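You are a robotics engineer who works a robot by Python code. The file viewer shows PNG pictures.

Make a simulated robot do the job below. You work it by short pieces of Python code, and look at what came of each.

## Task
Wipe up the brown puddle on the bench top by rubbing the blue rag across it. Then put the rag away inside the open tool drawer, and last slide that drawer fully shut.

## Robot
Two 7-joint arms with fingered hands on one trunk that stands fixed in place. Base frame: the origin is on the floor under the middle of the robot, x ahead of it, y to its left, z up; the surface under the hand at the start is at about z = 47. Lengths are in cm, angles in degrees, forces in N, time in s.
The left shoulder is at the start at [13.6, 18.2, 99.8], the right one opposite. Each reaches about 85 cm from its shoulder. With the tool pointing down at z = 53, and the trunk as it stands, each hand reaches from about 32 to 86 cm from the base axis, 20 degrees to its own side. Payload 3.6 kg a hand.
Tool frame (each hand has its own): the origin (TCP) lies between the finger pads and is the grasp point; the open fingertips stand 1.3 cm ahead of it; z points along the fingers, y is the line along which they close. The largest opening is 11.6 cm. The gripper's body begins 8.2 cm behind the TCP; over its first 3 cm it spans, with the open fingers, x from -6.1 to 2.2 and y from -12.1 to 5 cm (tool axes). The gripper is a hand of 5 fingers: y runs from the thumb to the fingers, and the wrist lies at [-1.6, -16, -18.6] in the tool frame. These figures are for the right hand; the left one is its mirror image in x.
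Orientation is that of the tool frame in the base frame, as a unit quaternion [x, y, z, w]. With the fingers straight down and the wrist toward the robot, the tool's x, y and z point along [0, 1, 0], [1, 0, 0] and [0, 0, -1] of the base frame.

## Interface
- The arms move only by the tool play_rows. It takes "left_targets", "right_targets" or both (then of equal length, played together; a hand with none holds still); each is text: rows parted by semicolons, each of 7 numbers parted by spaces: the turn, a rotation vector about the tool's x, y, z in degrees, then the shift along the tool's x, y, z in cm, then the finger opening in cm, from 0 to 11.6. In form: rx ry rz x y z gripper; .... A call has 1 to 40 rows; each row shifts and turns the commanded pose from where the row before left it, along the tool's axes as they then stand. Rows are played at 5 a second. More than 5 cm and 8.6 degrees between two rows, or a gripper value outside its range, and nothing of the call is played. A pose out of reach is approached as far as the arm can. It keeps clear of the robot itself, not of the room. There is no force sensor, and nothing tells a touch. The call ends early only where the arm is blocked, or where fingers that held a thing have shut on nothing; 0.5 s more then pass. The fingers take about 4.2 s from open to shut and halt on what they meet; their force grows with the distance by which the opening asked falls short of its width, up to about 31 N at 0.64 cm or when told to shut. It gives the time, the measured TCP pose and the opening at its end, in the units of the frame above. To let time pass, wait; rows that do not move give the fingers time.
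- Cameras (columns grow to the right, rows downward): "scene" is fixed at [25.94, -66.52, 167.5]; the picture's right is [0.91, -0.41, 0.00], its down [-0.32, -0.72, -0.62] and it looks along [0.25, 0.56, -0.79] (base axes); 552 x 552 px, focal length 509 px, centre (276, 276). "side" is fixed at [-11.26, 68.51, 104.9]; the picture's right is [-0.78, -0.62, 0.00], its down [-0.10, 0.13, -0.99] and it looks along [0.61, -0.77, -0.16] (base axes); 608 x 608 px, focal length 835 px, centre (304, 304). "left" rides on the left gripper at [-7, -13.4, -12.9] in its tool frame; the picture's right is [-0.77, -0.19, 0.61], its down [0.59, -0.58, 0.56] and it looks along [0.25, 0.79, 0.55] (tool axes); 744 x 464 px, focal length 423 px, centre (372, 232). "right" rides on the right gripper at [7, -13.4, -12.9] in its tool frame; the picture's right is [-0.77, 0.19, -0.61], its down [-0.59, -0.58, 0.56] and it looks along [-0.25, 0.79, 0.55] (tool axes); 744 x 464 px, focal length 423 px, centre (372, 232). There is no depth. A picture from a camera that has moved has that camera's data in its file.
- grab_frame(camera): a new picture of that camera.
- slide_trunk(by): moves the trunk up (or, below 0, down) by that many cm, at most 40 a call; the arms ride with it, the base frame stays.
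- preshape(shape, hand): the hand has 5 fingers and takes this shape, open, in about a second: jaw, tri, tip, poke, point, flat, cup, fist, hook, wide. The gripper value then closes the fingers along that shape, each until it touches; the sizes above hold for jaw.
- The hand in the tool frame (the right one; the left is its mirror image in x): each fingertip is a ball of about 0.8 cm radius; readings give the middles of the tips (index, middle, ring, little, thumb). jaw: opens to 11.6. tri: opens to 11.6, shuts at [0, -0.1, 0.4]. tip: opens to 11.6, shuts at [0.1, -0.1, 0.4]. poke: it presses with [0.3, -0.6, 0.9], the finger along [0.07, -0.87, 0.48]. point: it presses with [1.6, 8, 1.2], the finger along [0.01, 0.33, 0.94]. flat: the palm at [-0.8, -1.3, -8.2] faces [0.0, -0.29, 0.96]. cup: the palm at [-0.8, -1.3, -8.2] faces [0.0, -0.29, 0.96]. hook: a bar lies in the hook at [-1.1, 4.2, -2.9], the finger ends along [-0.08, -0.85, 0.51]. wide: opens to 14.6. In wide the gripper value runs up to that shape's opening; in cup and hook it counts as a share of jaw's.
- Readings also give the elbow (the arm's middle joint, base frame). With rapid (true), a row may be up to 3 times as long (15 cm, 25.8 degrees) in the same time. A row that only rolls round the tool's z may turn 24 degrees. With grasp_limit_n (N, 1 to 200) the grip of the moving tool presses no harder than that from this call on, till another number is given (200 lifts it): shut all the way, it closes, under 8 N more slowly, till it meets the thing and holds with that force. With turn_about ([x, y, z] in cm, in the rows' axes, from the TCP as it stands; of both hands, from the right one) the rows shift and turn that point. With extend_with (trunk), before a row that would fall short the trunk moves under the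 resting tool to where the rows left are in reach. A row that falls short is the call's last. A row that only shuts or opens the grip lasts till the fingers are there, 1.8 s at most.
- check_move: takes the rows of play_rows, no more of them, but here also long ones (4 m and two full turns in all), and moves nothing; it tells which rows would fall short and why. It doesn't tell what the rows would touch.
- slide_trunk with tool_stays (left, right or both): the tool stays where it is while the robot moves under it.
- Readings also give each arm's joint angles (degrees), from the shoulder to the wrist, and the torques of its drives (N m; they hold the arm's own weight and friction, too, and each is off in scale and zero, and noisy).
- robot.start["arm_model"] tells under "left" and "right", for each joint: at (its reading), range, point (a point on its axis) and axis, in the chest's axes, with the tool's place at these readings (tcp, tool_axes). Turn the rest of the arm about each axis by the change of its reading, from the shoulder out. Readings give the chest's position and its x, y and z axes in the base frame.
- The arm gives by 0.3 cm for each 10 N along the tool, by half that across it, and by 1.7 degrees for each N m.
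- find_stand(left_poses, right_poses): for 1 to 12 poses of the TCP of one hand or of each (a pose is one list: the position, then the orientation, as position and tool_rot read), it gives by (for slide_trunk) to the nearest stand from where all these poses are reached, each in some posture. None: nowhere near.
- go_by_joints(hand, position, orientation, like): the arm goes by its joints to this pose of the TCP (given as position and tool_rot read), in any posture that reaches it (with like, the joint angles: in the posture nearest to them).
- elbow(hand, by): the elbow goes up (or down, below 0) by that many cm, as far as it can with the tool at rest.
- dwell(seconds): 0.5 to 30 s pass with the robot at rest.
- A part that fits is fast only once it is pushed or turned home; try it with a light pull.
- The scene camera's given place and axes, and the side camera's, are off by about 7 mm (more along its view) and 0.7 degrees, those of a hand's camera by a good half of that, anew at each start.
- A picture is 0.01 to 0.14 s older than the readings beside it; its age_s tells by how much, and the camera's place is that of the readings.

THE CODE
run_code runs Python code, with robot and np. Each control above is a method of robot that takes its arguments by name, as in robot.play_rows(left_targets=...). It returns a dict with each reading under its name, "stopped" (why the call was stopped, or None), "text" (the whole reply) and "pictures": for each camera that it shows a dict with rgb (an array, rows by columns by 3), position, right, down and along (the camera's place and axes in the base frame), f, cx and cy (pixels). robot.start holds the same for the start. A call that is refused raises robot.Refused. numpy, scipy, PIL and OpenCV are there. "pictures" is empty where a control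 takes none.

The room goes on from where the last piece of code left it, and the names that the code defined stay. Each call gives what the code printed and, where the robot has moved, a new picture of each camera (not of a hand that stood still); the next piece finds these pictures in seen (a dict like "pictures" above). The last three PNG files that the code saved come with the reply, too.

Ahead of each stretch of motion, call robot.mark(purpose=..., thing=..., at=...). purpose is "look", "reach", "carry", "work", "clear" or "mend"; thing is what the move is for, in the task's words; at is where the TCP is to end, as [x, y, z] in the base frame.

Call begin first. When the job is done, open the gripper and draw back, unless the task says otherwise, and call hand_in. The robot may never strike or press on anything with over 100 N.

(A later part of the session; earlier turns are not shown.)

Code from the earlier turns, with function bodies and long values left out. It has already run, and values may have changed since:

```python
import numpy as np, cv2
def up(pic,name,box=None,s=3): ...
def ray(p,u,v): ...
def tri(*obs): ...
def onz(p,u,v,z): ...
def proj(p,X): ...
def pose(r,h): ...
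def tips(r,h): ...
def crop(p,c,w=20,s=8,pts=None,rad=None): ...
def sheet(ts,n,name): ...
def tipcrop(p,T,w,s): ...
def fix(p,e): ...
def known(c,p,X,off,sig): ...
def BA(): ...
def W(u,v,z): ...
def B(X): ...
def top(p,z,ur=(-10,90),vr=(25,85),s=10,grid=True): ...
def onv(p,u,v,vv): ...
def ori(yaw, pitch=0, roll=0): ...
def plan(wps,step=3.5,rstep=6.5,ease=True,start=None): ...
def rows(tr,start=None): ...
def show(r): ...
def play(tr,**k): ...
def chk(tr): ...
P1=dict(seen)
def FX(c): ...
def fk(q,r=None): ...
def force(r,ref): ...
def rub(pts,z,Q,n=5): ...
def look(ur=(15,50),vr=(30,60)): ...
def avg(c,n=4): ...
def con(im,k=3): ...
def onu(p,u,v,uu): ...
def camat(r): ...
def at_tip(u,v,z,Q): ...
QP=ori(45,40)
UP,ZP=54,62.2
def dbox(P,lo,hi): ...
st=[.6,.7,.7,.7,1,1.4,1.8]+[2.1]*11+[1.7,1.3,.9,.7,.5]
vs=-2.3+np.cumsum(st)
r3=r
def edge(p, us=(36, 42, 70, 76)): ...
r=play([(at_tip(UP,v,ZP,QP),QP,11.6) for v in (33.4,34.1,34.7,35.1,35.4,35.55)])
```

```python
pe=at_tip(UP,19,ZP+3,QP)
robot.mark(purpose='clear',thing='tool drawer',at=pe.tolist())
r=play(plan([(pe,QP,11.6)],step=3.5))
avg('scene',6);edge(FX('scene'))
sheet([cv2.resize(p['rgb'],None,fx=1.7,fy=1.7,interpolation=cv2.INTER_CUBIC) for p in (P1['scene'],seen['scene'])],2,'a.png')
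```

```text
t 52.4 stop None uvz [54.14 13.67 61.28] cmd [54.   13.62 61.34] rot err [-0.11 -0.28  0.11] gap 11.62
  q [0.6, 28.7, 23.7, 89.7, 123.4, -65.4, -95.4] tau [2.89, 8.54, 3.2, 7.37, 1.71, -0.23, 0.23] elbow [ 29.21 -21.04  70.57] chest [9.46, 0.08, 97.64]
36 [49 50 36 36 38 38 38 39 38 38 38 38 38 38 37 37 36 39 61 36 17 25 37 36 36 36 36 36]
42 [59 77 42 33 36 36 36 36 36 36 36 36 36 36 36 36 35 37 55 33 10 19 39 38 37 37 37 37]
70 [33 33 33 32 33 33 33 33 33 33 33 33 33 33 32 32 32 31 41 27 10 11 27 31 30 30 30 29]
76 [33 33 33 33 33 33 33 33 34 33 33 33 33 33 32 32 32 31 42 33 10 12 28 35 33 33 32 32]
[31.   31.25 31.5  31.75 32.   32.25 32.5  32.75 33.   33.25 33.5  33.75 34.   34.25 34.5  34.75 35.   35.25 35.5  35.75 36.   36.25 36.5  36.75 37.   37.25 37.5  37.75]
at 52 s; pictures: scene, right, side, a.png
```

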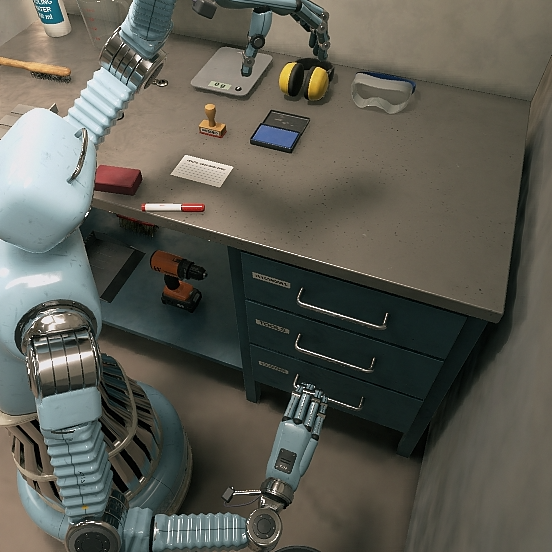

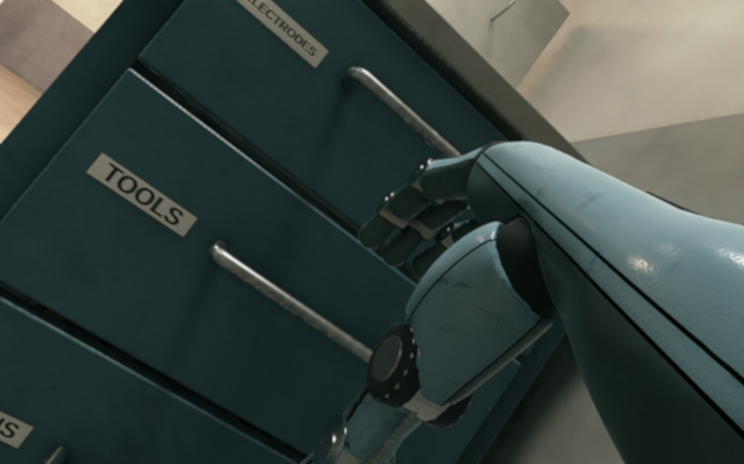

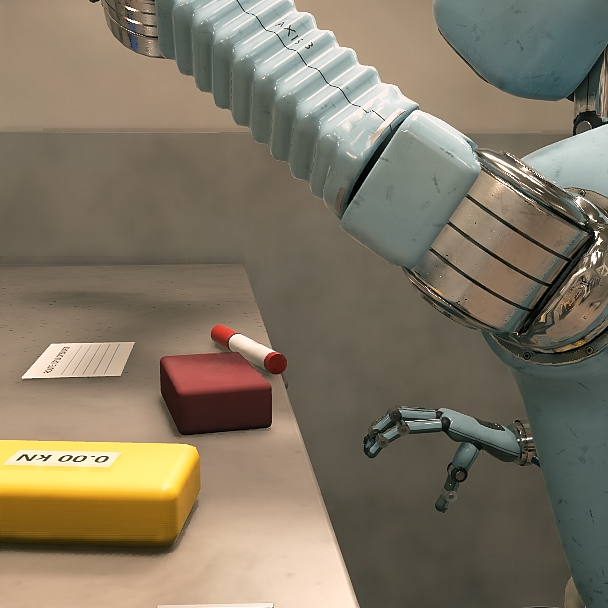

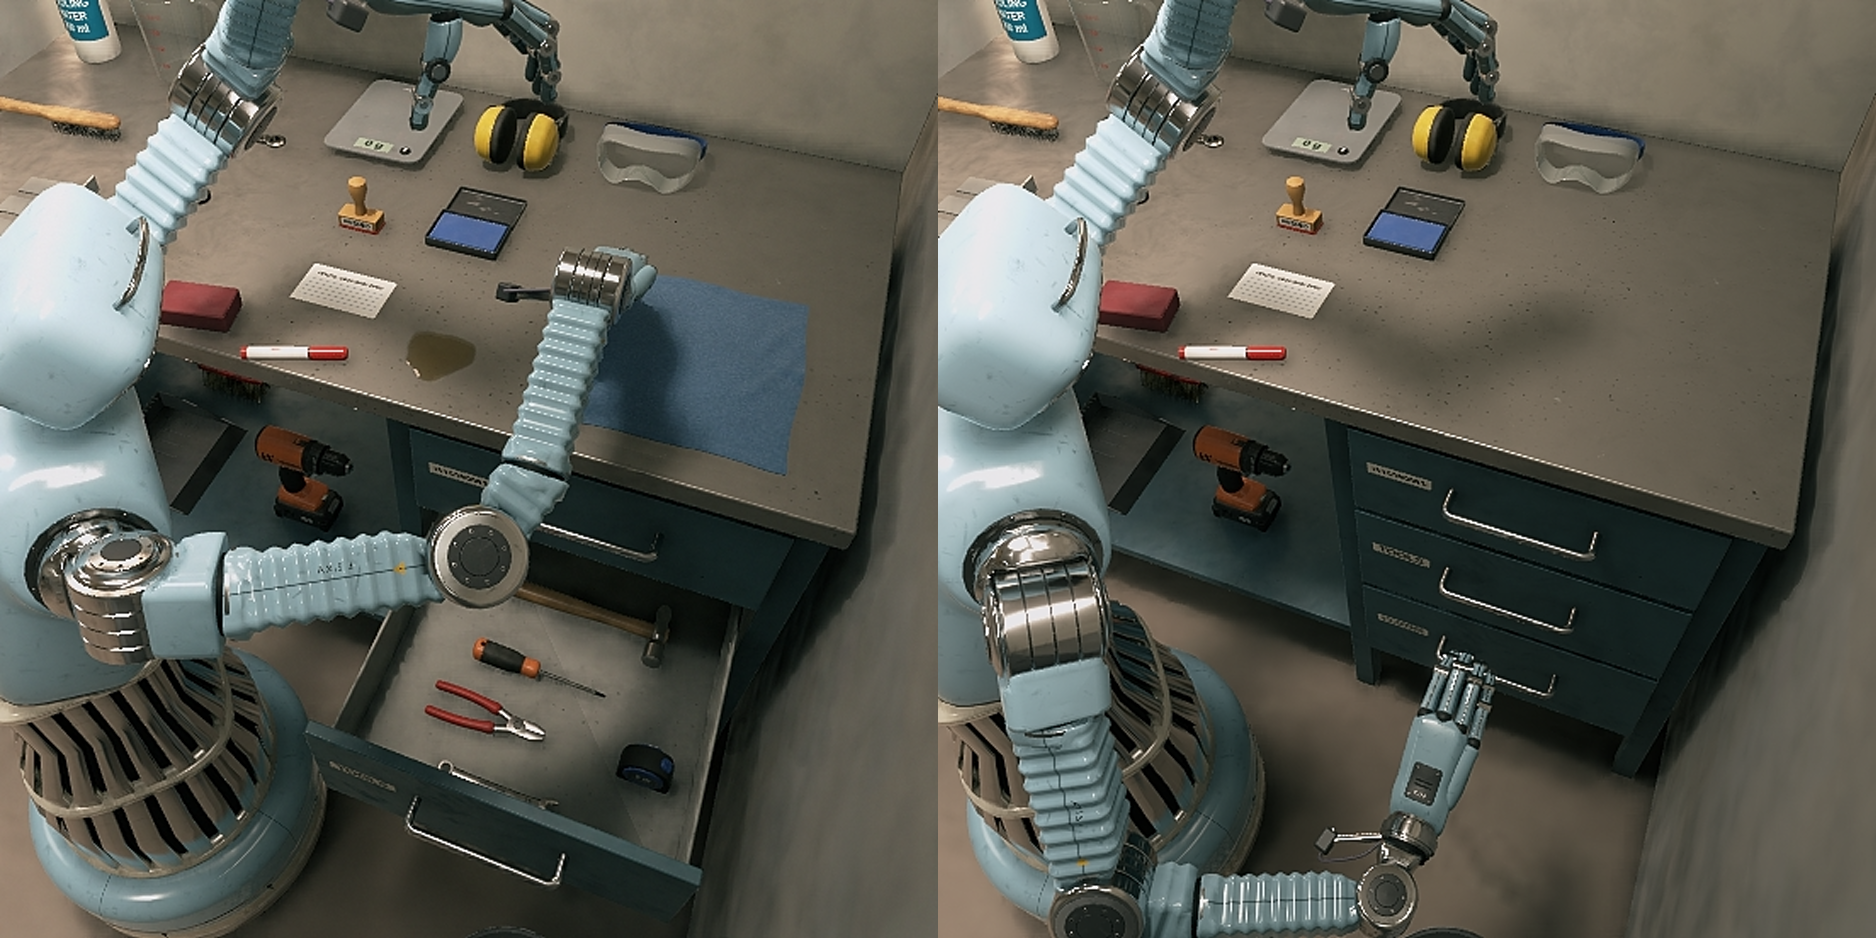

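Request:
hand_in()

```text
Handed in.
```

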